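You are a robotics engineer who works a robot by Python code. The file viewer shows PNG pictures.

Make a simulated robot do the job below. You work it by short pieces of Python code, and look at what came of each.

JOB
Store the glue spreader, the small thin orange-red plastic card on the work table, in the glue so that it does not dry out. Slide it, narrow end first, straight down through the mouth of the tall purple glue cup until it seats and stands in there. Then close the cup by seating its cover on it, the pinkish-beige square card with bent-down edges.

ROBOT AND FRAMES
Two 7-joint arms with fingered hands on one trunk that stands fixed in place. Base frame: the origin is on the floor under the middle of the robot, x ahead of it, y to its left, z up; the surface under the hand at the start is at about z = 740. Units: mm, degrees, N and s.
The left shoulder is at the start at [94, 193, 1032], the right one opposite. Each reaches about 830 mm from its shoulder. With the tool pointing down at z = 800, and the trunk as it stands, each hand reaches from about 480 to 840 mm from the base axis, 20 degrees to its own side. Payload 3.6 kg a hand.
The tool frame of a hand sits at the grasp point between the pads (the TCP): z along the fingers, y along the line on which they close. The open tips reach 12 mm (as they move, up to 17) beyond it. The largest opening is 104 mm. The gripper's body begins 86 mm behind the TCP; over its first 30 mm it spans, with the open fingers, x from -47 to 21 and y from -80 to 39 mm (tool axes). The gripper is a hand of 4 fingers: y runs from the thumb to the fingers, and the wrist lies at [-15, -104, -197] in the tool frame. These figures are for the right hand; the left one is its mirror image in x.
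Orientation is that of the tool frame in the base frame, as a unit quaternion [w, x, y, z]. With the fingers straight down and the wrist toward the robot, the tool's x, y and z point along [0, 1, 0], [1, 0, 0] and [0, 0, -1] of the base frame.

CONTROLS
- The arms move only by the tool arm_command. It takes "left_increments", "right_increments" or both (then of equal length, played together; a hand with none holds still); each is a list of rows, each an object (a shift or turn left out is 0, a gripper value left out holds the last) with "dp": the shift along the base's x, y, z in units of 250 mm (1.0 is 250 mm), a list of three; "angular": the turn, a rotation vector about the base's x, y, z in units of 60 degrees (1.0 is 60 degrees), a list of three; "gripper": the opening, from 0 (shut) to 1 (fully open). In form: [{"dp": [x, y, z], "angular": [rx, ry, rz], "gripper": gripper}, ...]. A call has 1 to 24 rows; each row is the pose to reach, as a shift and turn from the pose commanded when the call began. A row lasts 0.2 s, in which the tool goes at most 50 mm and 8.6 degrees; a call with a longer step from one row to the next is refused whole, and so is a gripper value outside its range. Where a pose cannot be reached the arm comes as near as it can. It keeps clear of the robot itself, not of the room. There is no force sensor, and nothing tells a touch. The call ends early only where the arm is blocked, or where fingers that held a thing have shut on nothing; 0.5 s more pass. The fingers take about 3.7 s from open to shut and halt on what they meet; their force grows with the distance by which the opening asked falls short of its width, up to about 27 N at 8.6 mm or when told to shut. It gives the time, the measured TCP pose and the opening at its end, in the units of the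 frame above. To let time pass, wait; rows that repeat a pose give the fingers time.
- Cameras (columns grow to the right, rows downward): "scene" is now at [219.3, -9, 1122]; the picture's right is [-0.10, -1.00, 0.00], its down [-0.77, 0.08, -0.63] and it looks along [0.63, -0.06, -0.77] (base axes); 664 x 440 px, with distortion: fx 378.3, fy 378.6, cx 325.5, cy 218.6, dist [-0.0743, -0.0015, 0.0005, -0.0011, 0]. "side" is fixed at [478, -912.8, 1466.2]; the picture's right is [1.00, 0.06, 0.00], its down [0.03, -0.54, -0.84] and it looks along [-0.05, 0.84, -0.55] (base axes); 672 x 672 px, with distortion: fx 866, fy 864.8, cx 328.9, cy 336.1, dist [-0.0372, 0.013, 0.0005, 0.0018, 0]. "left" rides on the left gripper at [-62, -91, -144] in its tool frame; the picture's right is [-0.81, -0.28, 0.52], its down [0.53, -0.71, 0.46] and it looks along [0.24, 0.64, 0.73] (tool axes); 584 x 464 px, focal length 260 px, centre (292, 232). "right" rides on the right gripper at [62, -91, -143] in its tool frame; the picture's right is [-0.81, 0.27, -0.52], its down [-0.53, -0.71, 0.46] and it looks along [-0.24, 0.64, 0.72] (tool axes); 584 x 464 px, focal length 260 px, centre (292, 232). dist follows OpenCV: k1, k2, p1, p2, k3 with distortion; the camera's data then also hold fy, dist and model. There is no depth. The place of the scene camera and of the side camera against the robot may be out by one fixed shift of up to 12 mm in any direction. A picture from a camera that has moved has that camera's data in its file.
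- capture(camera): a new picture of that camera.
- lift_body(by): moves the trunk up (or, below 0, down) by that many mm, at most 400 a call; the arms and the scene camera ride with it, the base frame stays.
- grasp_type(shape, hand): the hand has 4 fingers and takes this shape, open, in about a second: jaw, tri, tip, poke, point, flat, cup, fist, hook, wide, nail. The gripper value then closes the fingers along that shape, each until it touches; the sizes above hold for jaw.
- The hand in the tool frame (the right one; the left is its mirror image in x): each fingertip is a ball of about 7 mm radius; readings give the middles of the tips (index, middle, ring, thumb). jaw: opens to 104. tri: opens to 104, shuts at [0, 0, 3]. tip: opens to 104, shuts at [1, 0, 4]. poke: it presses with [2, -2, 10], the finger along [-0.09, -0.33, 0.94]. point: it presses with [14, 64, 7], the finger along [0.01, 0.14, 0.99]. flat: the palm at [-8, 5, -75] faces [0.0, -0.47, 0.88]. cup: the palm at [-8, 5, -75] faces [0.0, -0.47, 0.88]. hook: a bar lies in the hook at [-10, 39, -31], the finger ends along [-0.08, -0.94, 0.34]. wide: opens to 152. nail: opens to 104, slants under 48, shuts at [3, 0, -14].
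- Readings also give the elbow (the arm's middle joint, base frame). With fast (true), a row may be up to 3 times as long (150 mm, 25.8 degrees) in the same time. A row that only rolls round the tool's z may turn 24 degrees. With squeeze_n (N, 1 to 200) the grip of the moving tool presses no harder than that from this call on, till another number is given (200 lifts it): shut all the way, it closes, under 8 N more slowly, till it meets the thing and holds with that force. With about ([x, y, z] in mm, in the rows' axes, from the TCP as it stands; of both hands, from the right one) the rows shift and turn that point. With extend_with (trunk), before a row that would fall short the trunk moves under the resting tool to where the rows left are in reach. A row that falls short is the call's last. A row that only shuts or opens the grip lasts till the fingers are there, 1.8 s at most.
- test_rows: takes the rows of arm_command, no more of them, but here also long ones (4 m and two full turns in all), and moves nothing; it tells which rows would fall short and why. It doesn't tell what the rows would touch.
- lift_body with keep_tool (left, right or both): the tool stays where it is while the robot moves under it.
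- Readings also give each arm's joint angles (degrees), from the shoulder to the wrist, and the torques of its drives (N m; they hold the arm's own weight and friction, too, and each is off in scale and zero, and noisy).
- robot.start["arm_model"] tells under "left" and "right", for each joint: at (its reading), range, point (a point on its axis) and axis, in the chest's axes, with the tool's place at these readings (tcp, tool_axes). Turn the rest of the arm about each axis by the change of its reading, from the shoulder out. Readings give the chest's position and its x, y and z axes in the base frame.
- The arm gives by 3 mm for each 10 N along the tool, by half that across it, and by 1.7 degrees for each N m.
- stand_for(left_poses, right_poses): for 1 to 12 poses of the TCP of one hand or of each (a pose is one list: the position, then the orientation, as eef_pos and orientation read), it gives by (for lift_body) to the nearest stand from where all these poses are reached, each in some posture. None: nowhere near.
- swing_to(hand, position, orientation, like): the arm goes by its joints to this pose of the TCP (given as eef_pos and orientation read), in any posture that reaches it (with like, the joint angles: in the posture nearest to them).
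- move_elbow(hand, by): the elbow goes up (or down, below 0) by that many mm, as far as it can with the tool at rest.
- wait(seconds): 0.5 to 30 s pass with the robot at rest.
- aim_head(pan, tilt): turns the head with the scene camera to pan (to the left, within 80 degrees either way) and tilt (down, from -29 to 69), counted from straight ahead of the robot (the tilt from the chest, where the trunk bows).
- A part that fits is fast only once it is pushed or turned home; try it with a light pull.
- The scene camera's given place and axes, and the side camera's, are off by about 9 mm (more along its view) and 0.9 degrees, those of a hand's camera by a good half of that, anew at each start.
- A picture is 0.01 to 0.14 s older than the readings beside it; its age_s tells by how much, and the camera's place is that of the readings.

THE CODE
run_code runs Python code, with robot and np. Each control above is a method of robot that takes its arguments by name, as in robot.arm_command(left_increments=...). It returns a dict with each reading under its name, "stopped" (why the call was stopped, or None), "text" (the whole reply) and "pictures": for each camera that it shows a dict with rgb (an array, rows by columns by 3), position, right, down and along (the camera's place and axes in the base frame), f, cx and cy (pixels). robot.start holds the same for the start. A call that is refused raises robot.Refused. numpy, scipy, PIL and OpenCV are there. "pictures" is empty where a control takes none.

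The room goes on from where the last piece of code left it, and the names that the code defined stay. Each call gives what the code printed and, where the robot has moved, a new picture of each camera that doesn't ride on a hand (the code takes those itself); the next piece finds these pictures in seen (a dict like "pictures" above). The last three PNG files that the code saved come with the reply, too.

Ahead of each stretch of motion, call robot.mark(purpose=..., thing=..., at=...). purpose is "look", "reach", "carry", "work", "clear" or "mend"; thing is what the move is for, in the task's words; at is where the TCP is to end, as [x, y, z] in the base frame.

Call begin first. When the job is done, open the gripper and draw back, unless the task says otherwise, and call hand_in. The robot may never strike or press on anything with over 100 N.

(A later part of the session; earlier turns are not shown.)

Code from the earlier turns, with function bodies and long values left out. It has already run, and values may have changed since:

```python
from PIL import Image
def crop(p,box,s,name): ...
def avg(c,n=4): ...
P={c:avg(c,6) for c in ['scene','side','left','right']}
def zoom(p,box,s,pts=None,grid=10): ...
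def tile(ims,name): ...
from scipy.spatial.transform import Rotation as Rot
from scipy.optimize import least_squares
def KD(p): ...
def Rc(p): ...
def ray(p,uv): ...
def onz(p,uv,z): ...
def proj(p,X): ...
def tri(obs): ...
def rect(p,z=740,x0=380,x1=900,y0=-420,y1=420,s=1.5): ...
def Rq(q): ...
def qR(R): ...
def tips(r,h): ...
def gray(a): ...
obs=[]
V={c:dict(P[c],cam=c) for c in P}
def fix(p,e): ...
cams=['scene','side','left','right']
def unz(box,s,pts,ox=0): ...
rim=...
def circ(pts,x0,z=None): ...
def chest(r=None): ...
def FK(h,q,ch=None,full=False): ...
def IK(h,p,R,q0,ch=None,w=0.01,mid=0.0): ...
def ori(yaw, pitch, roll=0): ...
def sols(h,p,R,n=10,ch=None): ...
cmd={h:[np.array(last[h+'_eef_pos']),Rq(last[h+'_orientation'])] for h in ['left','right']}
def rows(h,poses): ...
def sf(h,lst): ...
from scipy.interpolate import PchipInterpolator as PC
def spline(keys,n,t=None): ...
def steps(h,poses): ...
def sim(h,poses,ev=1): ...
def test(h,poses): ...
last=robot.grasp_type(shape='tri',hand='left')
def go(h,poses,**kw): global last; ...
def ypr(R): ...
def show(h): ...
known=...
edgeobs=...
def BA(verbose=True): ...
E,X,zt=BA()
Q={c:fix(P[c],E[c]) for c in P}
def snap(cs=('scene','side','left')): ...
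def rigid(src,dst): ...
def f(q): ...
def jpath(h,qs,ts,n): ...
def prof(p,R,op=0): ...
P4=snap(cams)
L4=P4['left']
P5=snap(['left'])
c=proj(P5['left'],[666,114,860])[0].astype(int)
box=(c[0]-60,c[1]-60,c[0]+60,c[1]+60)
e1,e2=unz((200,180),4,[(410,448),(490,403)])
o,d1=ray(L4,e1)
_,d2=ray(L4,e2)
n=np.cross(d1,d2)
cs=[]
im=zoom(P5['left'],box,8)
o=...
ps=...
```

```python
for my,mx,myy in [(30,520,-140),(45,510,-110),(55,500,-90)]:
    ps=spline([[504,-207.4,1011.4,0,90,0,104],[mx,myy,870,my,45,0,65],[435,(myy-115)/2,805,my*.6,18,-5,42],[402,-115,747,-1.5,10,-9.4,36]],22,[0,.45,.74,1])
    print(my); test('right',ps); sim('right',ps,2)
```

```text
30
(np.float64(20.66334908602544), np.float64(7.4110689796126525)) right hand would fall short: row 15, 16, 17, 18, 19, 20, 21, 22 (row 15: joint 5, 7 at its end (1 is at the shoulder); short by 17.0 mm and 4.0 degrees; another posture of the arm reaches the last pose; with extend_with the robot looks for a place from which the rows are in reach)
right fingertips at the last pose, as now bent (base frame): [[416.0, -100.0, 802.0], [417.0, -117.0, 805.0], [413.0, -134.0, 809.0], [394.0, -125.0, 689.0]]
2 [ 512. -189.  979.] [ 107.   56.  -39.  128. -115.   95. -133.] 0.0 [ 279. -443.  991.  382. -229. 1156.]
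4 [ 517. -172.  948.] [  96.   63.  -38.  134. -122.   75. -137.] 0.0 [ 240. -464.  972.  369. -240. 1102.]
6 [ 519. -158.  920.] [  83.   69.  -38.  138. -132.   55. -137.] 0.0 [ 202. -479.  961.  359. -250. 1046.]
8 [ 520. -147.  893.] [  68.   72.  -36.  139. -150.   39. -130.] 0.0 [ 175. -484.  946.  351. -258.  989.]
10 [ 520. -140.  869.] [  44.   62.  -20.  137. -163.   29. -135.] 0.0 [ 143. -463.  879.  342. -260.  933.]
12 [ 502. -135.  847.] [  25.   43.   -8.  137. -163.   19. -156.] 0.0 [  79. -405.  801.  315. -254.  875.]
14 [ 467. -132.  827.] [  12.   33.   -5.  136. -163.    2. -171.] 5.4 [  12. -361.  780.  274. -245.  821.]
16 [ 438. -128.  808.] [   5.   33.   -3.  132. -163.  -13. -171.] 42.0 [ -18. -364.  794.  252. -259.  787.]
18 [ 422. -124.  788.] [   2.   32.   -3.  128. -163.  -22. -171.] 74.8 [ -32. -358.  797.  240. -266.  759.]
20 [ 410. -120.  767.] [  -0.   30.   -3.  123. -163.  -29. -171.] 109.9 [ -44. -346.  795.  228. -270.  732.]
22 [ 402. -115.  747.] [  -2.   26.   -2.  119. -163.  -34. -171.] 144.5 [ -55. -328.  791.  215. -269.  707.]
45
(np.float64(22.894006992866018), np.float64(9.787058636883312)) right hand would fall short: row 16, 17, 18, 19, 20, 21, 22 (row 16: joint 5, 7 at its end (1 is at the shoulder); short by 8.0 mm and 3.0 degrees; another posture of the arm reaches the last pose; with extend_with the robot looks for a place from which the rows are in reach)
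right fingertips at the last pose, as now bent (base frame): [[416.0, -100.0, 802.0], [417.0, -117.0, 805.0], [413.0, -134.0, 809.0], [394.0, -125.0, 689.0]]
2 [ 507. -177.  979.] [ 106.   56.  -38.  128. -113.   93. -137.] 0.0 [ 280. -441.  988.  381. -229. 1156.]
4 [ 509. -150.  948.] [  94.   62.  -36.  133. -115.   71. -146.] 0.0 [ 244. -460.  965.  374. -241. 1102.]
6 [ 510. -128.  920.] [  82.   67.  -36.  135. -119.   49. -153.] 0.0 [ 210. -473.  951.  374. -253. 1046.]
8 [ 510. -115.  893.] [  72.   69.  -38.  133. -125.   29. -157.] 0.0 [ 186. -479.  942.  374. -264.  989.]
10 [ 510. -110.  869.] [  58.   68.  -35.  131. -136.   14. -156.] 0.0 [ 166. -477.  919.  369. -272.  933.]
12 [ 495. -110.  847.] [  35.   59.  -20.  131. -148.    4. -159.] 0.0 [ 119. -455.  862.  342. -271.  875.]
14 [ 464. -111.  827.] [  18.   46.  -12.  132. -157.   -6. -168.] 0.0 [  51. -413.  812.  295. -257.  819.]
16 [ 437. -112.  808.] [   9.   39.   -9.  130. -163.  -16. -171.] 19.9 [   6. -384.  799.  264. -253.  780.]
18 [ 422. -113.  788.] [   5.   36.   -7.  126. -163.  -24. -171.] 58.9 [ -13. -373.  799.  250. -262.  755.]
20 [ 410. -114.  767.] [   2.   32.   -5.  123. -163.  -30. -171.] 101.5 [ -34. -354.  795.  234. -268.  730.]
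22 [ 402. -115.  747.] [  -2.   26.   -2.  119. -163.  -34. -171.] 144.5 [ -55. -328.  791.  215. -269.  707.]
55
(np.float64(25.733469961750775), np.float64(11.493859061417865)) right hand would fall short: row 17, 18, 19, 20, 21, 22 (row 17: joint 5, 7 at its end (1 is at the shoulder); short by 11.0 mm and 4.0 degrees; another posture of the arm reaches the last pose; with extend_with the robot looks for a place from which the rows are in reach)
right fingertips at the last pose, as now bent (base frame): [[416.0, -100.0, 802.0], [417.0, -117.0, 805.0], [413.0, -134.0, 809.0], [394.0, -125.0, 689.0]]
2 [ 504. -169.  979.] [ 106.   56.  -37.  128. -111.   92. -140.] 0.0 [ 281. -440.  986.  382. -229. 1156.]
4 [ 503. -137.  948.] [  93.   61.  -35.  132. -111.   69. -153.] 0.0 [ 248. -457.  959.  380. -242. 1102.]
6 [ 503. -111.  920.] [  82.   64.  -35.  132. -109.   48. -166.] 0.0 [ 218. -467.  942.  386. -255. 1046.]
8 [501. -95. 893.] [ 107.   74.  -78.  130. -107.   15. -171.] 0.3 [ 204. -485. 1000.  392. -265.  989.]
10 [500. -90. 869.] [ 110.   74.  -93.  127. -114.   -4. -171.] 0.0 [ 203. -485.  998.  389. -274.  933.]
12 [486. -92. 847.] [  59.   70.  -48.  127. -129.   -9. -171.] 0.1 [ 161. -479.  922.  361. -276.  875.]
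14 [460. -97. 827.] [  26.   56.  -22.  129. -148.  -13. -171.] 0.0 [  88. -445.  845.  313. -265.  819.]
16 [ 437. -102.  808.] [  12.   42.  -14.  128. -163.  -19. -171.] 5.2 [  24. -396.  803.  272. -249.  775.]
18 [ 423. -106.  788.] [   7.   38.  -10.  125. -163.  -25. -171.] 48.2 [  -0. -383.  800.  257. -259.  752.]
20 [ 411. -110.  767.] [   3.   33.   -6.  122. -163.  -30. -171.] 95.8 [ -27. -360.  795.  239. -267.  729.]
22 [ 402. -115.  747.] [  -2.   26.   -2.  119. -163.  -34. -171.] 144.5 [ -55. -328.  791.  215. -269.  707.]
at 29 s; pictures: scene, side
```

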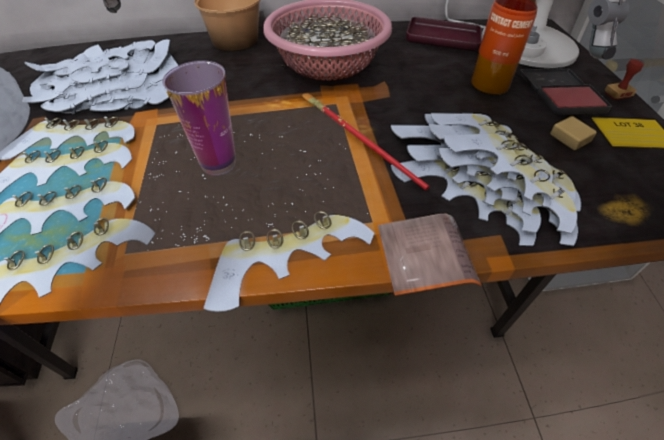

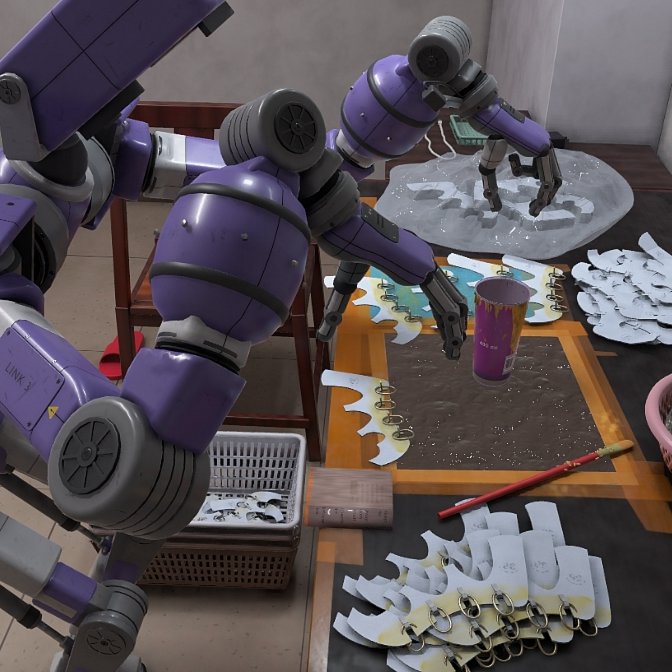

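```python
q0=np.array(last['right_joint angles'])
Rg=Rot.from_euler('x',-9.6,degrees=True).as_matrix()@ori(0,10)
for p,R_ in [([410,-125,800],Rg),([402,-115,750],Rg),([440,-135,850],ori(0,20,-9))]:
    q1,e=IK('right',np.array(p,float),R_,np.array([25,35,-42,120,-120,-60,120.])); print(p,q1,e)
    for s in np.linspace(0,1,11)[1:]:
        T,RT,pts,ax=FK('right',q0+(q1-q0)*s,full=True)
        tp=T+np.array([[6,59,3],[-28,60,0],[0,-60,2],[62,-91,-143]])@RT.T
        print('  ',round(s,2),T.round(),'low',tp[tp[:,2].argmin()].round(),'wr',pts[5].round(),'el',pts[3].round())
print(sf('right',[([615,130,885],(15,8)),([615,130,915],(15,8)),([428,-115,744],(0,10,-9.6))]))
```

```text
[410, -125, 800] [  14.48   38.8   -41.3   127.86 -115.68  -55.58  106.04] 0.0009880574434293276
   0.1 [ 530. -136.  970.] low [ 584. -170.  954.] wr [ 424. -215. 1150.] el [ 308. -415.  975.]
   0.2 [540. -72. 945.] low [ 584. -104.  906.] wr [ 436. -208. 1090.] el [ 299. -411.  936.]
   0.3 [541. -27. 932.] low [569. -42. 874.] wr [ 438. -200. 1029.] el [ 282. -406.  899.]
   0.4 [538.  -3. 924.] low [547.   8. 859.] wr [ 428. -192.  969.] el [ 258. -402.  865.]
   0.5 [533.   1. 914.] low [523.  39. 861.] wr [ 409. -185.  913.] el [ 228. -397.  835.]
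   0.6 [525. -11. 897.] low [ 473. -176.  843.] wr [ 380. -178.  862.] el [ 193. -393.  811.]
   0.7 [509. -32. 873.] low [ 424. -156.  772.] wr [ 342. -171.  818.] el [ 153. -388.  793.]
   0.8 [485. -59. 845.] low [ 366. -124.  727.] wr [ 299. -164.  781.] el [ 110. -383.  783.]
   0.9 [452. -90. 819.] low [306. -93. 713.] wr [ 250. -157.  753.] el [  65. -378.  780.]
   1.0 [ 410. -125.  800.] low [253. -75. 726.] wr [ 198. -151.  735.] el [  20. -374.  786.]
[402, -115, 750] [  15.92   35.69  -45.31  117.17 -122.26  -60.96  112.93] 0.00026401142184866123
   0.1 [ 536. -136.  970.] low [ 590. -171.  954.] wr [ 429. -216. 1149.] el [ 310. -414.  975.]
   0.2 [554. -74. 943.] low [ 596. -106.  904.] wr [ 446. -208. 1086.] el [ 301. -408.  936.]
   0.3 [563. -31. 926.] low [589. -46. 868.] wr [ 451. -200. 1021.] el [ 285. -402.  898.]
   0.4 [566.  -9. 911.] low [573.   2. 847.] wr [ 444. -192.  956.] el [ 262. -396.  862.]
   0.5 [563.  -7. 892.] low [554.  33. 840.] wr [ 426. -183.  894.] el [ 233. -390.  831.]
   0.6 [553. -19. 865.] low [ 488. -179.  812.] wr [ 395. -175.  836.] el [ 197. -384.  805.]
   0.7 [532. -38. 831.] low [ 435. -156.  734.] wr [ 355. -167.  784.] el [ 157. -378.  786.]
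   0.8 [500. -61. 797.] low [ 372. -120.  684.] wr [ 306. -158.  741.] el [ 113. -371.  774.]
   0.9 [456. -86. 768.] low [307. -86. 666.] wr [ 251. -150.  707.] el [  68. -365.  771.]
   1.0 [ 402. -115.  750.] low [245. -65. 676.] wr [ 190. -141.  685.] el [  21. -358.  775.]
[440, -135, 850] [ 25.95  49.2  -44.06 143.   -80.96 -56.03  83.84] 1.2489009491514433
   0.1 [ 514. -132.  973.] low [ 570. -163.  957.] wr [ 415. -216. 1155.] el [ 306. -419.  981.]
   0.2 [506. -64. 954.] low [554. -91. 917.] wr [ 421. -208. 1103.] el [ 295. -419.  948.]
   0.3 [491. -14. 953.] low [523. -25. 896.] wr [ 417. -201. 1051.] el [ 280. -418.  917.]
   0.4 [477.  13. 962.] low [487.  26. 898.] wr [ 406. -195. 1002.] el [ 260. -418.  889.]
   0.5 [471.  18. 971.] low [459.  55. 918.] wr [ 387. -189.  957.] el [ 236. -418.  865.]
   0.6 [472.   4. 971.] low [ 455. -164.  907.] wr [ 362. -183.  917.] el [ 208. -417.  844.]
   0.7 [475. -23. 956.] low [ 414. -151.  844.] wr [ 331. -178.  883.] el [ 177. -417.  828.]
   0.8 [473. -56. 928.] low [ 362. -126.  804.] wr [ 297. -173.  855.] el [ 144. -417.  818.]
   0.9 [462. -94. 891.] low [ 311. -101.  793.] wr [ 260. -169.  835.] el [ 110. -416.  812.]
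   1.0 [ 441. -135.  849.] low [ 422. -144.  793.] wr [ 221. -166.  821.] el [  75. -416.  812.]
by: 0.0
at 29 s; pictures: scene, side
```

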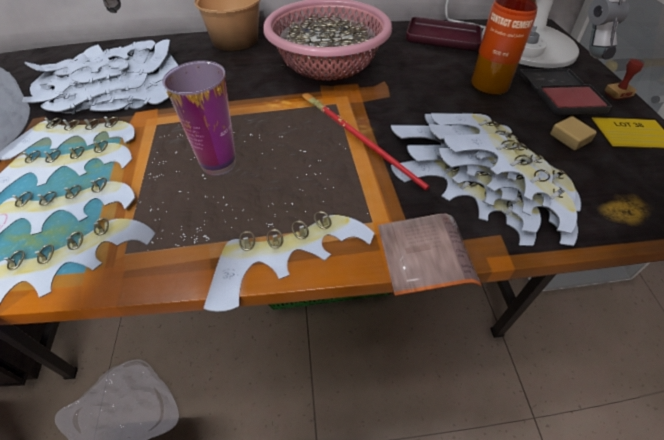

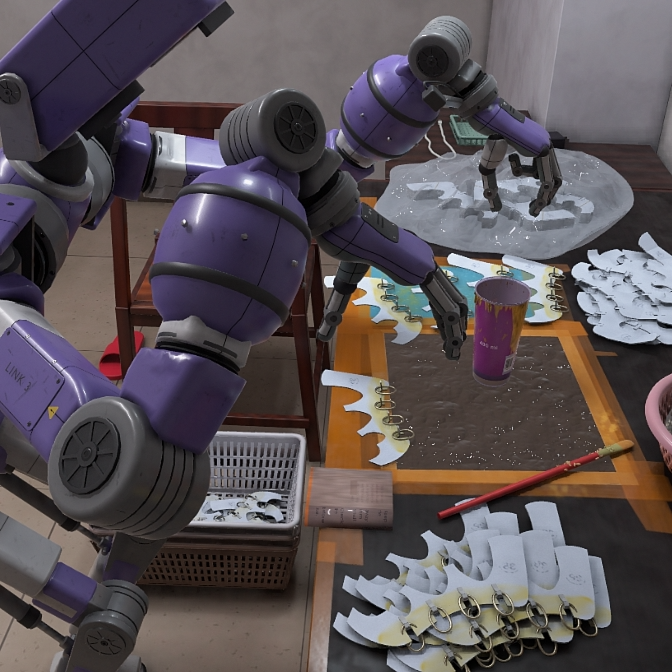

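```python
tgt=np.array([428,-128,838.])
q1,e=IK('right',tgt,Rg,np.array([20,42,-43,132,-110,-58,102.])); print(q1,e)
robot.mark(purpose='reach',thing='cover',at=[402,-115,747])
last=robot.grasp_type(shape='tri',hand='right')
last=robot.swing_to(hand='right',position=tgt.tolist(),orientation=qR(Rg),like=q1.tolist()); print(last['stopped'])
cmd['right']=[tgt,Rg]; show('right')
ps=spline([[*tgt,*ypr(Rg),102],[410,-121,800,*ypr(Rg),70],[405,-116,762,*ypr(Rg),44],[409,-115.5,747,*ypr(Rg),34]],11)
test('right',ps+[([428,-115,744],Rg),([435,-110,800],Rg),([500,0,915],ori(10,8)),([615,130,915],ori(15,8)),([615,130,884],ori(15,8)),([540,110,900],ori(15,8))])
```

```text
[  19.89   42.14  -42.28  134.16 -105.01  -54.52   97.22] 0.0004789583190932339
Traceback (most recent call last):
  File "code33", line 6, in <module>
    last=robot.swing_to(hand='right',position=tgt.tolist(),orientation=qR(Rg),like=q1.tolist()); print(last['stopped'])
Refused: it found no way there; nothing moved
at 30 s; pictures: scene, side
```

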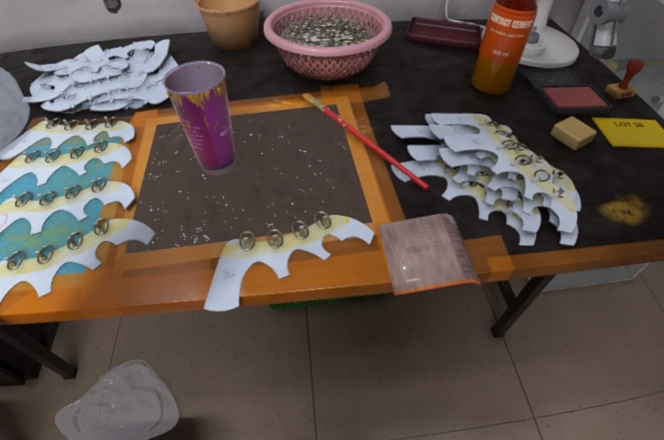

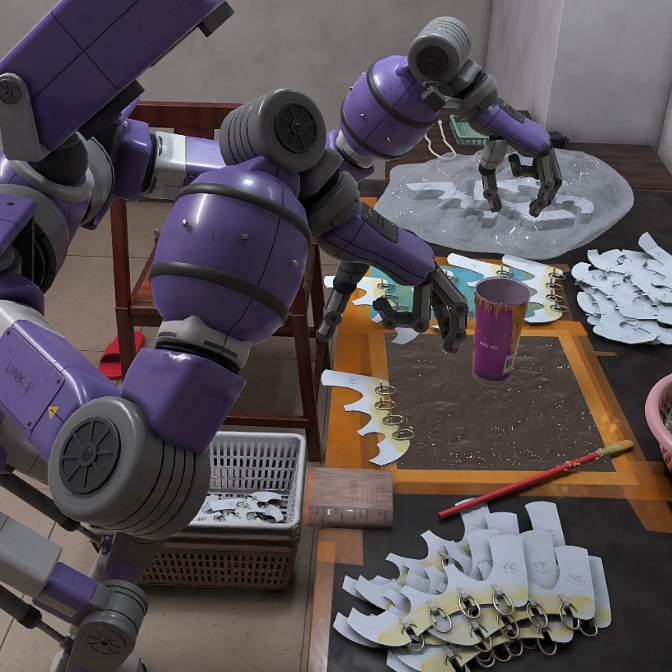

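```python
def rows(h,poses):
    p0,R0=cmd[h]; out=[]; prev=np.zeros(3)
    for ps in poses:
        v=np.degrees(Rot.from_matrix(ps[1]@R0.T).as_rotvec()); n=np.linalg.norm(v)
        if n>1e-6:
            v2=v*(n-360)/n
            if np.linalg.norm(v2-prev)<np.linalg.norm(v-prev): v=v2
        prev=v
        r=dict(dp=[float(x) for x in (np.array(ps[0])-p0)/250],angular=[float(x) for x in v/60])
        if len(ps)>2 and ps[2] is not None: r['gripper']=float(np.clip(ps[2]/104,0,1))
        out.append(r)
    return out
q0=np.array(last['right_joint angles'])
lin=[FK('right',q0+(q1-q0)*s) for s in np.linspace(0,1,25)[1:]]
a_=cmd['right'][0]; dirn=(tgt-a_)/np.linalg.norm(tgt-a_); print('dev',max(np.linalg.norm(np.cross(p-a_,dirn)) for p,_ in lin)); test('right',lin)
Wq=PC([0,.4,.7,1],[q0[4:],[-110,25,-75],[-108,-20,20],q1[4:]])
Tp=PC([0,.4,.7,1],[FK('right',q0)[0],[535,-120,915],[505,-110,875],tgt])
qs=[q0];q=q0.copy()
for s in np.linspace(0,1,25)[1:]:
    ref=q0+(q1-q0)*s
    q=np.r_[least_squares(lambda a:np.r_[FK('right',np.r_[a,Wq(s)])[0]-Tp(s),0.3*(a[2]-ref[2]),0.02*(a-q[:4])],q[:4]).x,Wq(s)]; qs.append(q)
jp=jpath('right',qs,np.linspace(0,1,25),24)
for T,RT,pts,ax in jp[1::2]:
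    tp=T+np.array([[6,59,3],[0,-60,2],[62,-91,-143]])@RT.T
    print(T.round(),'low',tp[tp[:,2].argmin()].round(),'wr',pts[5].round(),'el',pts[3].round())
print(np.array(qs)[::3].round())
test('right',[j[:2] for j in jp])
```

```text
dev 181.2981916906111
(np.float64(37.14634300834537), np.float64(14.362037277797768)) every row is in reach
right fingertips at the last pose, as now bent (base frame): [[442.0, -110.0, 892.0], [443.0, -128.0, 896.0], [377.0, -153.0, 843.0], [421.0, -138.0, 780.0]]
[ 524. -165.  970.] low [ 465. -164.  960.] wr [ 395. -255. 1129.] el [ 250. -461.  984.]
[ 532. -137.  942.] low [ 473. -128.  939.] wr [ 403. -279. 1058.] el [ 212. -476.  967.]
[ 535. -123.  922.] low [ 593. -131.  913.] wr [ 404. -291.  991.] el [ 189. -480.  950.]
[ 534. -117.  907.] low [ 588. -124.  883.] wr [ 397. -292.  932.] el [ 175. -479.  931.]
[ 529. -114.  898.] low [ 574. -111.  859.] wr [ 383. -283.  889.] el [ 166. -474.  911.]
[ 522. -112.  890.] low [556. -92. 846.] wr [ 366. -268.  856.] el [ 157. -465.  890.]
[ 515. -111.  883.] low [ 440. -266.  830.] wr [ 347. -248.  830.] el [ 147. -455.  867.]
[ 506. -110.  876.] low [ 417. -235.  781.] wr [ 327. -226.  809.] el [ 135. -441.  844.]
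[ 494. -111.  867.] low [ 387. -192.  746.] wr [ 304. -203.  793.] el [ 120. -424.  821.]
[ 477. -114.  858.] low [ 350. -145.  733.] wr [ 279. -184.  782.] el [ 100. -410.  806.]
[ 455. -120.  848.] low [ 311. -106.  740.] wr [ 249. -168.  776.] el [  76. -399.  796.]
[ 428. -128.  838.] low [271. -78. 764.] wr [ 216. -154.  773.] el [  46. -388.  791.]
[[ 116.   50.  -39.  119. -111.  112. -128.]
 [ 104.   61.  -40.  126. -111.   82. -119.]
 [  89.   68.  -40.  127. -111.   54. -102.]
 [  74.   70.  -40.  125. -110.   29.  -80.]
 [  60.   68.  -41.  124. -109.    8.  -48.]
 [  47.   61.  -41.  125. -109.  -10.   -4.]
 [  38.   52.  -42.  127. -108.  -26.   34.]
 [  29.   46.  -42.  130. -106.  -41.   67.]
 [  20.   42.  -42.  134. -105.  -55.   97.]]
(np.float64(33.66942837538738), np.float64(14.188196692549118)) every row is in reach
right fingertips at the last pose, as now bent (base frame): [[442.0, -110.0, 892.0], [443.0, -128.0, 896.0], [377.0, -153.0, 843.0], [421.0, -138.0, 780.0]]
at 30 s; pictures: scene, side
```

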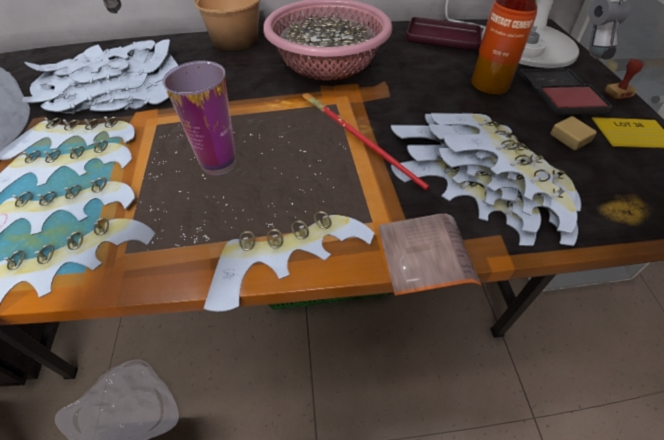

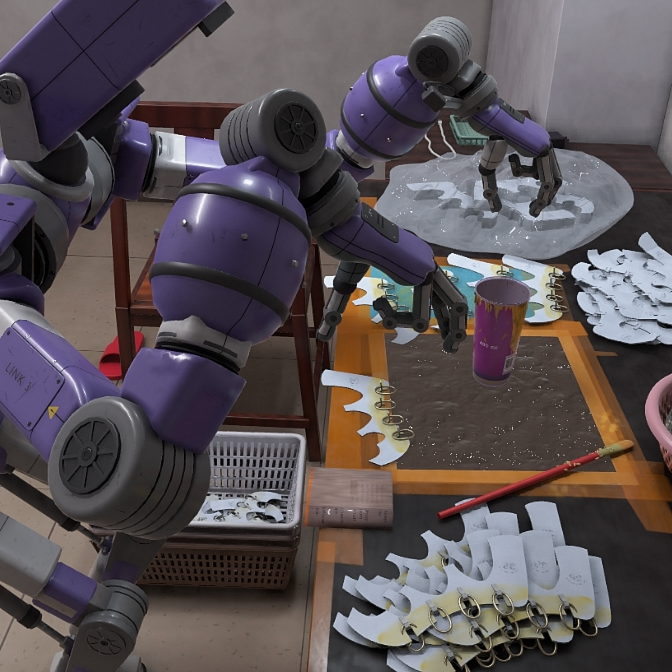

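```python
Tp=PC([0,.4,.7,1],[cmd['right'][0],[530,-120,930],[497,-110,896],tgt])
qs=[q0];q=q0.copy()
for s in np.linspace(0,1,25)[1:]:
    ref=q0+(q1-q0)*s
    q=np.r_[least_squares(lambda a:np.r_[FK('right',np.r_[a,Wq(s)])[0]-Tp(s),0.3*(a[2]-ref[2]),0.02*(a-q[:4])],q[:4]).x,Wq(s)]; qs.append(q)
jp=jpath('right',qs,np.linspace(0,1,25),42)
def orth(R): U,_,Vt=np.linalg.svd(R); return U@Vt
allp=[(j[0],orth(j[1]),max(34,102-(i+1)*3.5)) for i,j in enumerate(jp)]
allp+=spline([[*tgt,*ypr(Rg),34],[410,-121,805,*ypr(Rg),34],[405,-116,765,*ypr(Rg),34],[408,-115.5,748,*ypr(Rg),34]],6)
print([ (p+R_@[62,-91,-143]).round().tolist() for p,R_,_ in allp[24:38:2]],np.array(qs)[:,3].max(),steps('right',allp))
chk=allp[2:42:3]+[allp[44],allp[47]]+[([428,-115,744],Rg),([435,-110,800],Rg),([500,0,915],ori(10,8)),([615,130,915],ori(15,8)),([615,130,884],ori(15,8)),([540,110,900],ori(15,8))]
t=robot.test_rows(right_increments=rows('right',chk))['text']; print(t)
t2=robot.test_rows(right_increments=rows('right',allp[:24]))['text']; print(t2)
if t.startswith('every') and t2.startswith('every'):
    robot.mark(purpose='reach',thing='cover',at=[408,-115.5,748])
    r=go('right',allp[:24])
    t2=robot.test_rows(right_increments=rows('right',allp[24:]))['text']; print(t2)
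    if r['stopped'] is None and t2.startswith('every'):
        r=go('right',allp[24:])
        P6r={c:avg(c) for c in cams}; P6={c:fix(P6r[c],E[c]) for c in cams}; S6=last
        Image.fromarray(P6['right']['rgb']).resize((1168,928),Image.BICUBIC).save('r.png')
```

```text
[[435.0, -265.0, 841.0], [422.0, -248.0, 812.0], [406.0, -226.0, 786.0], [388.0, -201.0, 766.0], [368.0, -175.0, 753.0], [347.0, -148.0, 745.0], [325.0, -124.0, 744.0]] 134.15143557806823 (np.float64(22.038471506440597), np.float64(8.119062718473904))
every row is in reach
right fingertips at the last pose, as now bent (base frame): [[549.0, 121.0, 957.0], [555.0, 104.0, 958.0], [497.0, 72.0, 899.0], [535.0, 108.0, 841.0]]
every row is in reach
right fingertips at the last pose, as now bent (base frame): [[535.0, -78.0, 864.0], [522.0, -65.0, 869.0], [457.0, -123.0, 883.0], [492.0, -149.0, 947.0]]
t 35.2 pos [507.9, -110.1, 904.5] cmd [ 507.79 -110.7   904.85] rot err [0.11 0.21 0.05] gap 34.6 
 tips [[8.3, 23.5, 4.4], [-8.3, 23.9, 3.6], [-24.8, -6.6, -54.9], [0.1, -24.7, 3.3]] 
 [[523.7, -98.0, 888.8], [511.1, -87.8, 892.5], [454.3, -122.9, 879.2], [502.6, -124.9, 923.9]] 
 q [29.8, 38.3, -9.7, 127.7, -83.6, 20.4, -38.8] tau [8.36, 6.36, 4.65, 7.37, 0.2, -0.61, 0.25] elb [95.2, -381.1, 783.6] chest [77.9, -0.5, 1043.7]
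every row is in reach
right fingertips at the last pose, as now bent (base frame): [[417.0, -104.0, 768.0], [417.0, -121.0, 772.0], [353.0, -140.0, 755.0], [407.0, -120.0, 723.0]]
t 41.5 pos [408.6, -115.0, 748.7] cmd [ 408.  -115.5  748. ] rot err [-0.08 -0.22 -0.06] gap 34.6 
 tips [[8.3, 23.5, 4.4], [-8.3, 23.9, 3.6], [-24.8, -6.6, -54.9], [0.1, -24.7, 3.3]] 
 [[416.9, -103.1, 769.4], [416.2, -119.3, 772.7], [353.3, -138.9, 755.6], [407.7, -119.1, 724.1]] 
 q [1.7, 13.2, -19.6, 115.9, 24.6, 41.9, -38.9] tau [-1.11, 1.14, 2.2, 8.69, -0.15, 0.64, 0.33] elb [-57.4, -253.6, 767.5] chest [78.0, -0.5, 1043.5]
at 41 s; pictures: scene, side, r.png
```

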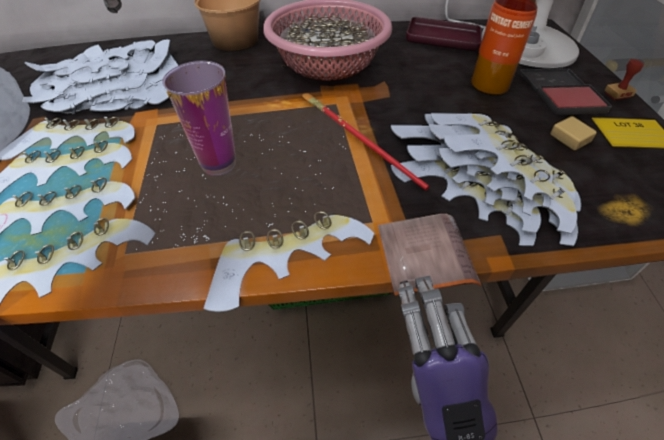

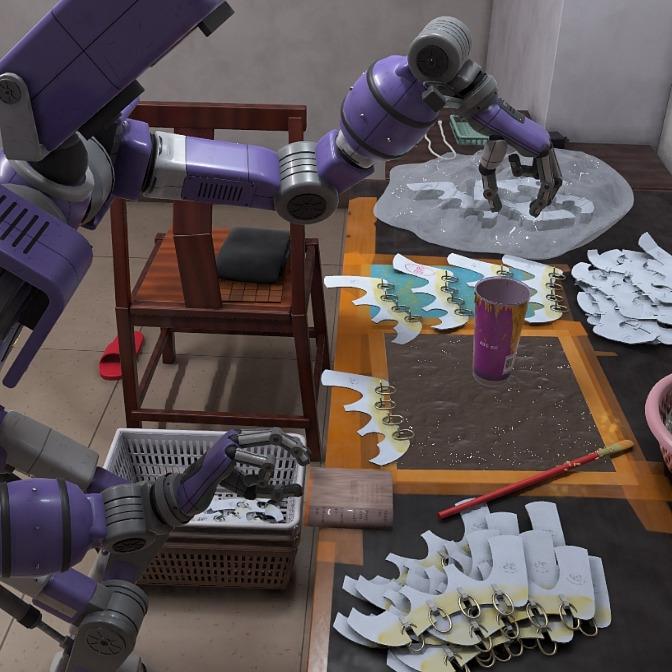

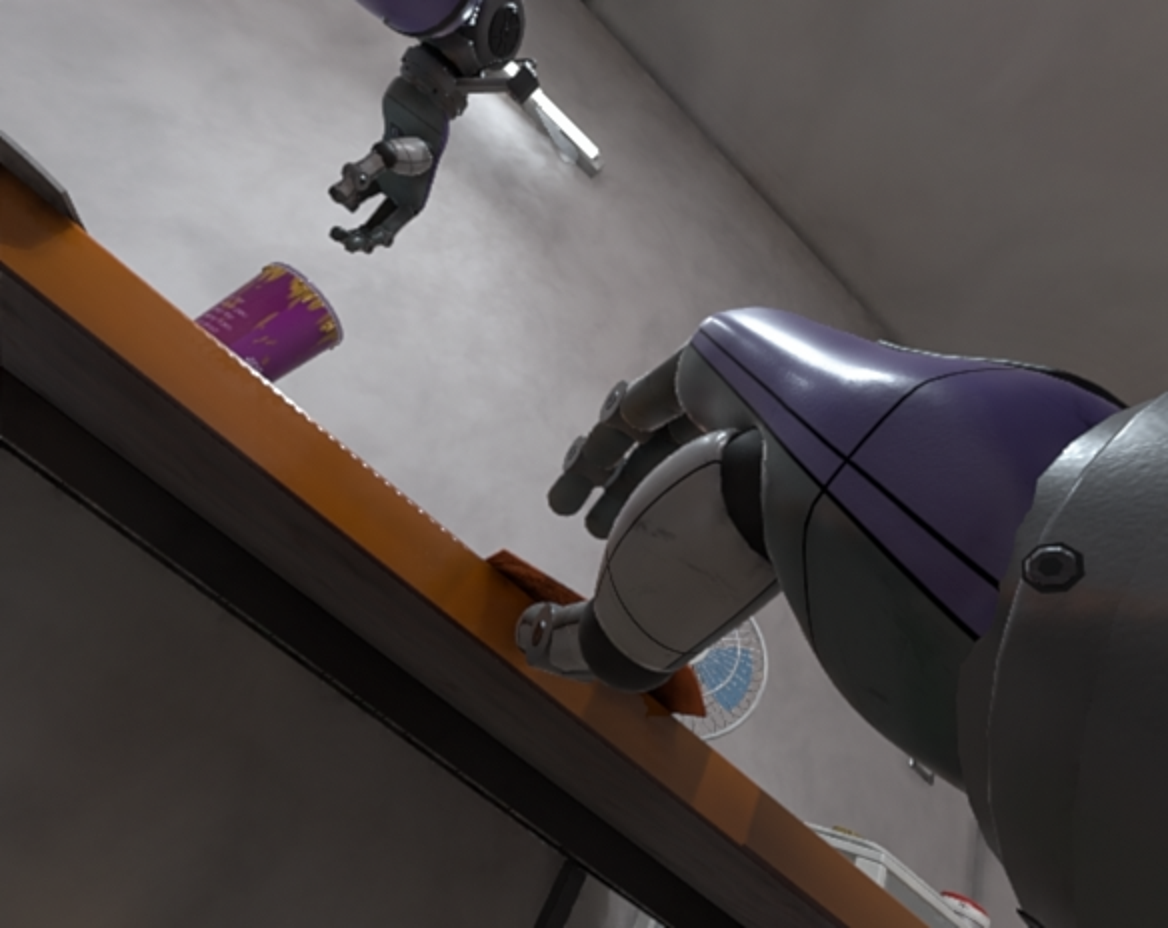

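```python
T6=tips(last,'right')[[0,1,3]]
edge=[[440.4,y,zt] for y in range(-260,0,20)]
pp=np.vstack([T6,[X['cvNL'],X['cvNR'],X['cvFL']],edge])
tile([zoom(P6['scene'],(380,255,450,330),10,proj(P6['scene'],pp)),zoom(P6['side'],(255,425,340,535),8,proj(P6['side'],pp))],'a.png')
zoom(P6['right'],(205,210,375,380),6,proj(P6['right'],pp)).save('b.png')
for c in ['scene','side','right']: print(c,proj(P6[c],T6).round(1).tolist())
```

```text
scene [[403.2, 286.1], [419.1, 283.6], [412.9, 312.0]]
side [[305.7, 452.2], [304.1, 458.9], [297.3, 488.4]]
right [[283.2, 245.2], [301.8, 255.8], [272.1, 308.5]]
at 41 s; pictures: a.png, b.png
```

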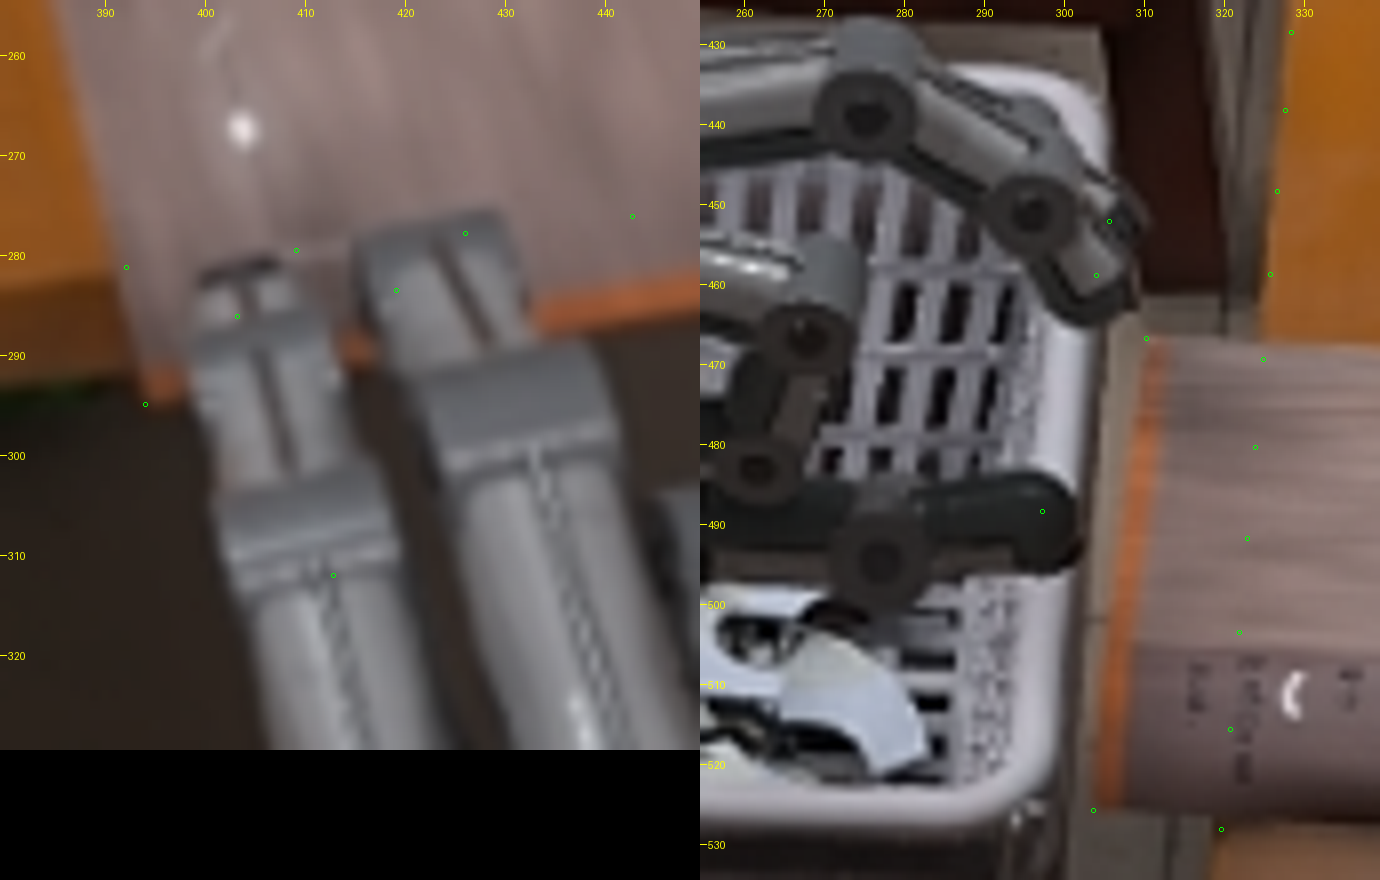

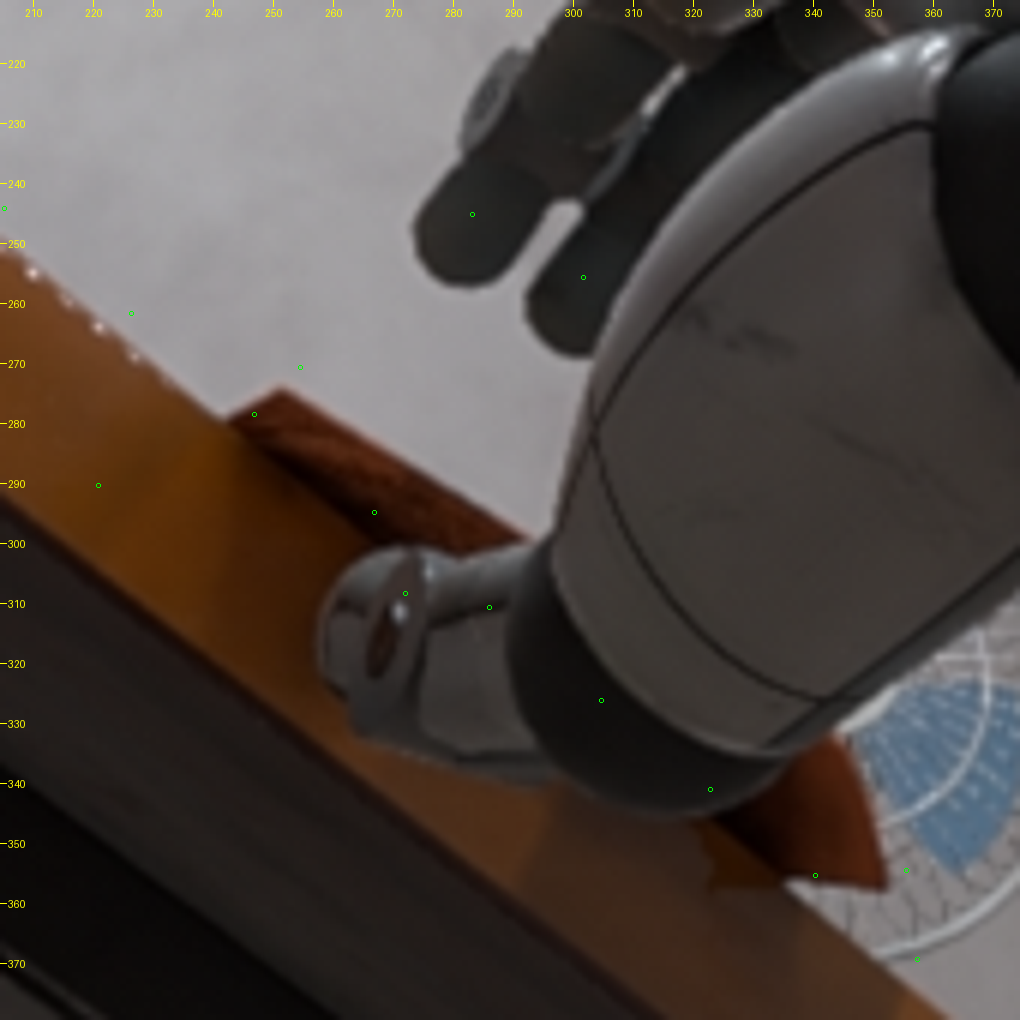

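```python
V['right6']=dict(P6r['right'],cam='right')
obs+= [('cvNL','right6',np.array([251.5,273.6])),('cvNR','right6',np.array([352.6,358.]))]
known+=[('right6',T6[0],(282.4,248),.8),('right6',T6[1],(301,259.6),.8),('side',T6[1],(303,459.3),.8),('side',T6[2],(295.8,489.5),.8)]
edgeobs+=[('right6',uv) for uv in unz((205,210),6,[(5,243),(130,345),(222,418),(785,882),(940,1008)])]
E,X,zt=BA()
Q={c:fix(P[c],E[c]) for c in P}; print(circ(rim,[670,115,38,870]))
P6={c:fix(P6r[c],E[c]) for c in cams}
for uv in unz((205,210),6,[(282,385),(400,458),(525,536),(836,736),(866,795),(888,890)]):
    o,d=ray(P6['right'],uv); print((o+d*(X['cvNL'][0]-o[0])/d[0])[1:],end=' ')
print('\nthumb front',onz(P6['side'],(302.3,491.5),722))
```

```text
rms 0.5195858560845797 zt,edge [740.25 441.18  -3.63] [0.46 0.52 2.22] known res [-0.32  0.69 -0.83 -0.3   0.44  1.06  0.07  0.34 -0.05 -0.52 -0.02 -0.5  -0.72 -0.61  0.39  1.33  0.55  0.51 -0.23  0.52 -0.14 -0.76  0.07 -0.11
  0.58 -0.89]
scene [-4.61 -3.68 10.04  0.49 -0.37  0.45]
side [ 5.89  1.57  9.82  0.08  0.54 -0.57]
left [ 0.73 -4.01 -1.06  0.11  0.07 -0.55]
right [ 5.37 -0.66  1.58 -0.45 -0.15 -0.35]
cvFL [523.68 -97.59 742.2 ] [0.59 0.65 0.86]
cvNL [423.3  -97.1  741.67] [0.53 0.49 0.51]
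cvNR [ 423.43 -198.41  741.69] [0.59 0.63 0.57]
spA [521.41 202.57 742.67] [0.61 0.69 0.94]
spB [494.54 236.24 742.76] [0.59 0.73 0.98]
spC [422.39 179.49 741.52] [0.44 0.57 0.49]
spD [458.27 143.8  741.56] [0.52 0.6  0.83]
(array([666.39, 115.26,  38.77, 883.07]), np.float64(1.0068444100333052))
[-97.05 741.64] [-113.69  744.04] [-132.17  746.64] [-182.45  753.04] [-189.87  749.49] [-198.07  741.59] 
thumb front [ 415.24 -121.06  722.  ]
at 41 s; pictures: none, as the robot has not moved
```

```python
Rg=Rot.from_euler('x',-9.2,degrees=True).as_matrix()@ori(0,9)
g=np.array([430.0,-114.6,744.2])
robot.mark(purpose='reach',thing='cover',at=g.tolist())
r=go('right',[([416,-115.2,746.5],Rg,29),([424,-114.8,745],Rg,24),([429,-114.6,744.3],Rg,19),(g,Rg,14),(g,Rg,0)],squeeze_n=12)
P7=snap(['scene','side','right'])
T6=tips(last,'right')[[0,1,3]]
pp=np.vstack([T6,[X['cvNL'],X['cvNR'],X['cvFL']]])
tile([zoom(P7['scene'],(365,200,495,330),6,proj(P7['scene'],pp)),zoom(P7['side'],(280,435,400,545),6,proj(P7['side'],pp))],'a.png')
zoom(P7['right'],(205,210,395,380),5,proj(P7['right'],pp)).save('b.png')
```

```text
t 43.6 pos [430.7, -114.4, 744.3] cmd [ 430.  -114.6  744.2] rot err [ 0.05  0.15 -0.04] gap 0.0 
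 tips [[9.1, 4.9, 4.4], [-9.3, 6.1, 4.7], [-25.2, -7.2, -57.9], [-0.1, -6.0, 2.8]] 
 [[435.8, -104.8, 746.9], [436.3, -122.7, 751.0], [372.4, -138.9, 750.4], [432.5, -115.5, 738.0]] 
 q [5.8, 12.2, -19.4, 112.8, 25.0, 41.1, -38.0] tau [1.01, 1.87, 2.05, 7.99, -0.11, 0.56, 0.35] elb [-36.9, -249.9, 753.7] chest [77.8, -0.5, 1043.5]
at 44 s; pictures: scene, side, a.png, b.png
```

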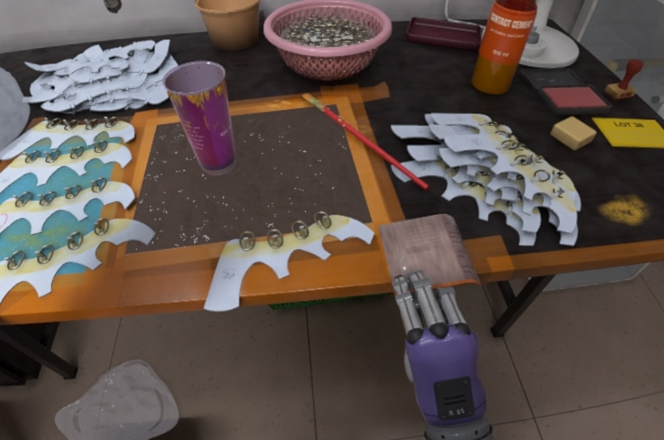

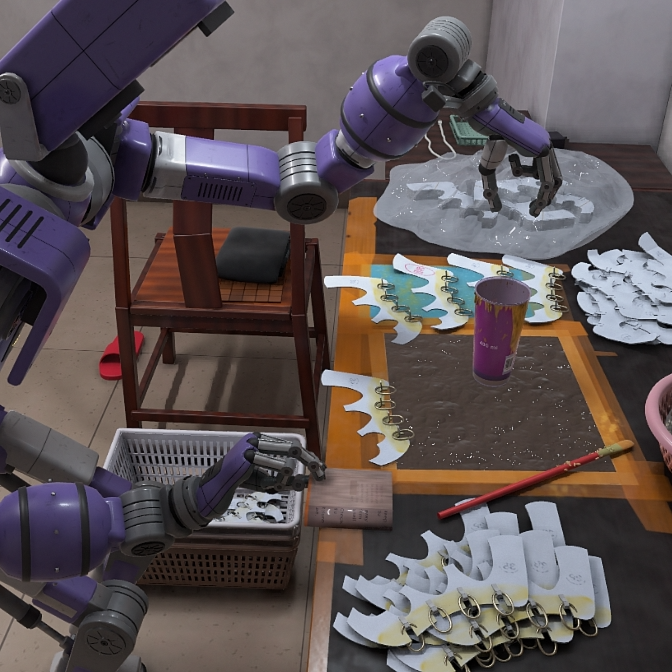

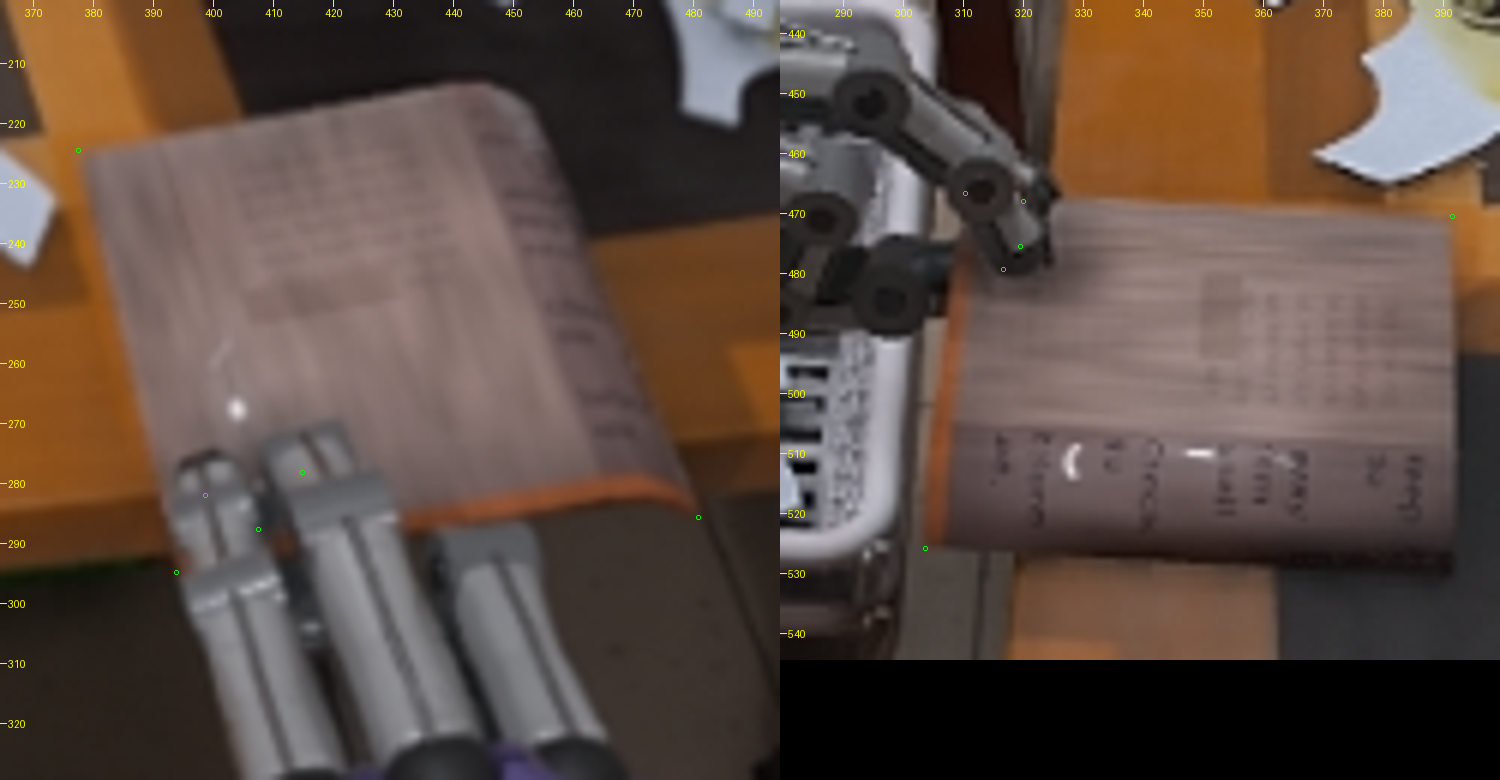

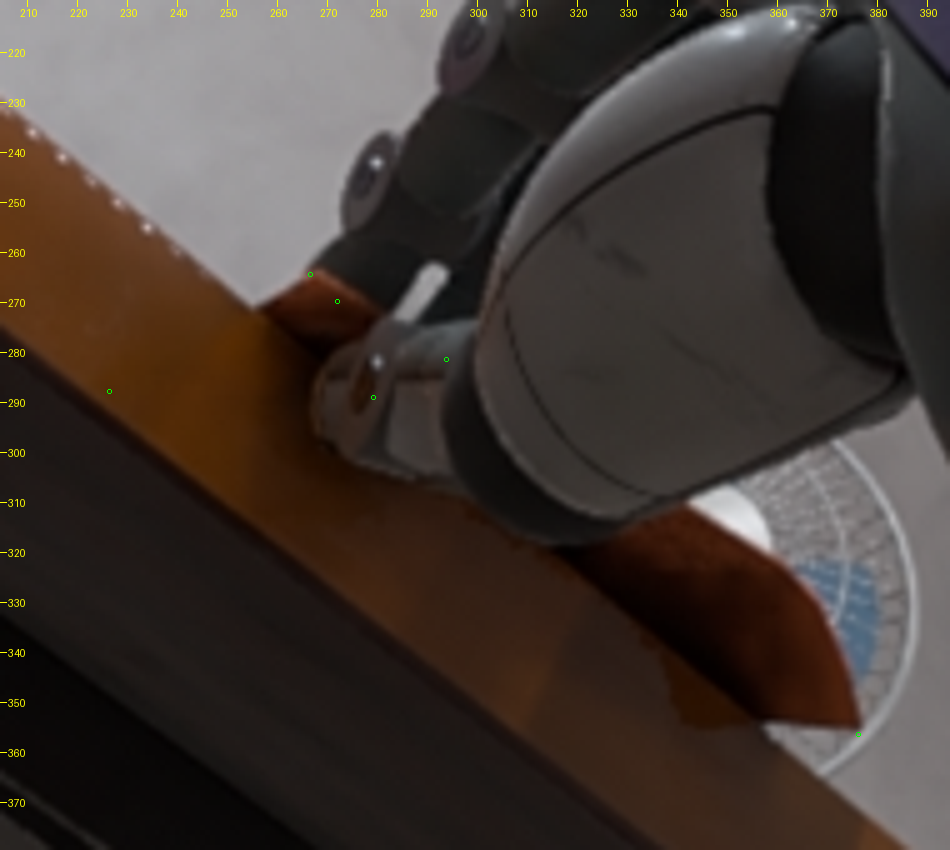

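```python
ps=spline([[*g,*ypr(Rg)],[430.5,-114,756,*ypr(Rg)],[436,-108,795,1,9,-7],[485,-45,885,10,8,0]],11,[0,2.5,5.5,11])
test('right',ps)
robot.mark(purpose='carry',thing='cover',at=[615,130,885])
r=go('right',ps)
P7=snap(cams); S7=last
def around(p,Xc,w,s,pp=None):
    c=proj(p,Xc)[0].astype(int); box=(int(c[0]-w),int(c[1]-w),int(c[0]+w),int(c[1]+w)); print(box,s); return zoom(p,box,s,None if pp is None else proj(p,pp),grid=20)
cc=cmd['right'][0]+cmd['right'][1]@[-30,0,40]
tile([around(P7['scene'],cc,95,4),around(P7['side'],cc,65,6)],'a.png')
tile([around(P7['right'],cc,95,5),around(P7['left'],cc,70,4)],'b.png')
```

```text
(np.float64(27.852674201334434), np.float64(2.423561018733268)) every row is in reach
right fingertips at the last pose, as now bent (base frame): [[489.0, -36.0, 890.0], [492.0, -53.0, 890.0], [433.0, -80.0, 886.0], [488.0, -45.0, 879.0]]
t 46.3 pos [484.7, -44.7, 885.2] cmd [485. -45. 885.] rot err [ 0.03  0.24 -0.17] gap 0.0 
 tips [[8.5, 6.2, 3.1], [-7.8, 5.5, 3.8], [-24.6, -5.0, -64.8], [-0.1, -6.0, 2.8]] 
 [[487.1, -35.7, 890.9], [490.5, -51.6, 890.1], [425.0, -80.0, 889.5], [486.6, -44.5, 878.9]] 
 q [16.6, -0.8, -20.8, 130.1, 29.7, 9.2, -40.5] tau [4.92, -0.83, 1.41, 9.6, 0.03, 0.47, 0.36] elb [14.0, -174.7, 730.1] chest [77.8, -0.5, 1043.5]
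(265, 41, 455, 231) 4
(337, 300, 467, 430) 6
(197, 218, 387, 408) 5
(863, 224, 1003, 364) 4
at 46 s; pictures: scene, side, a.png, b.png
```

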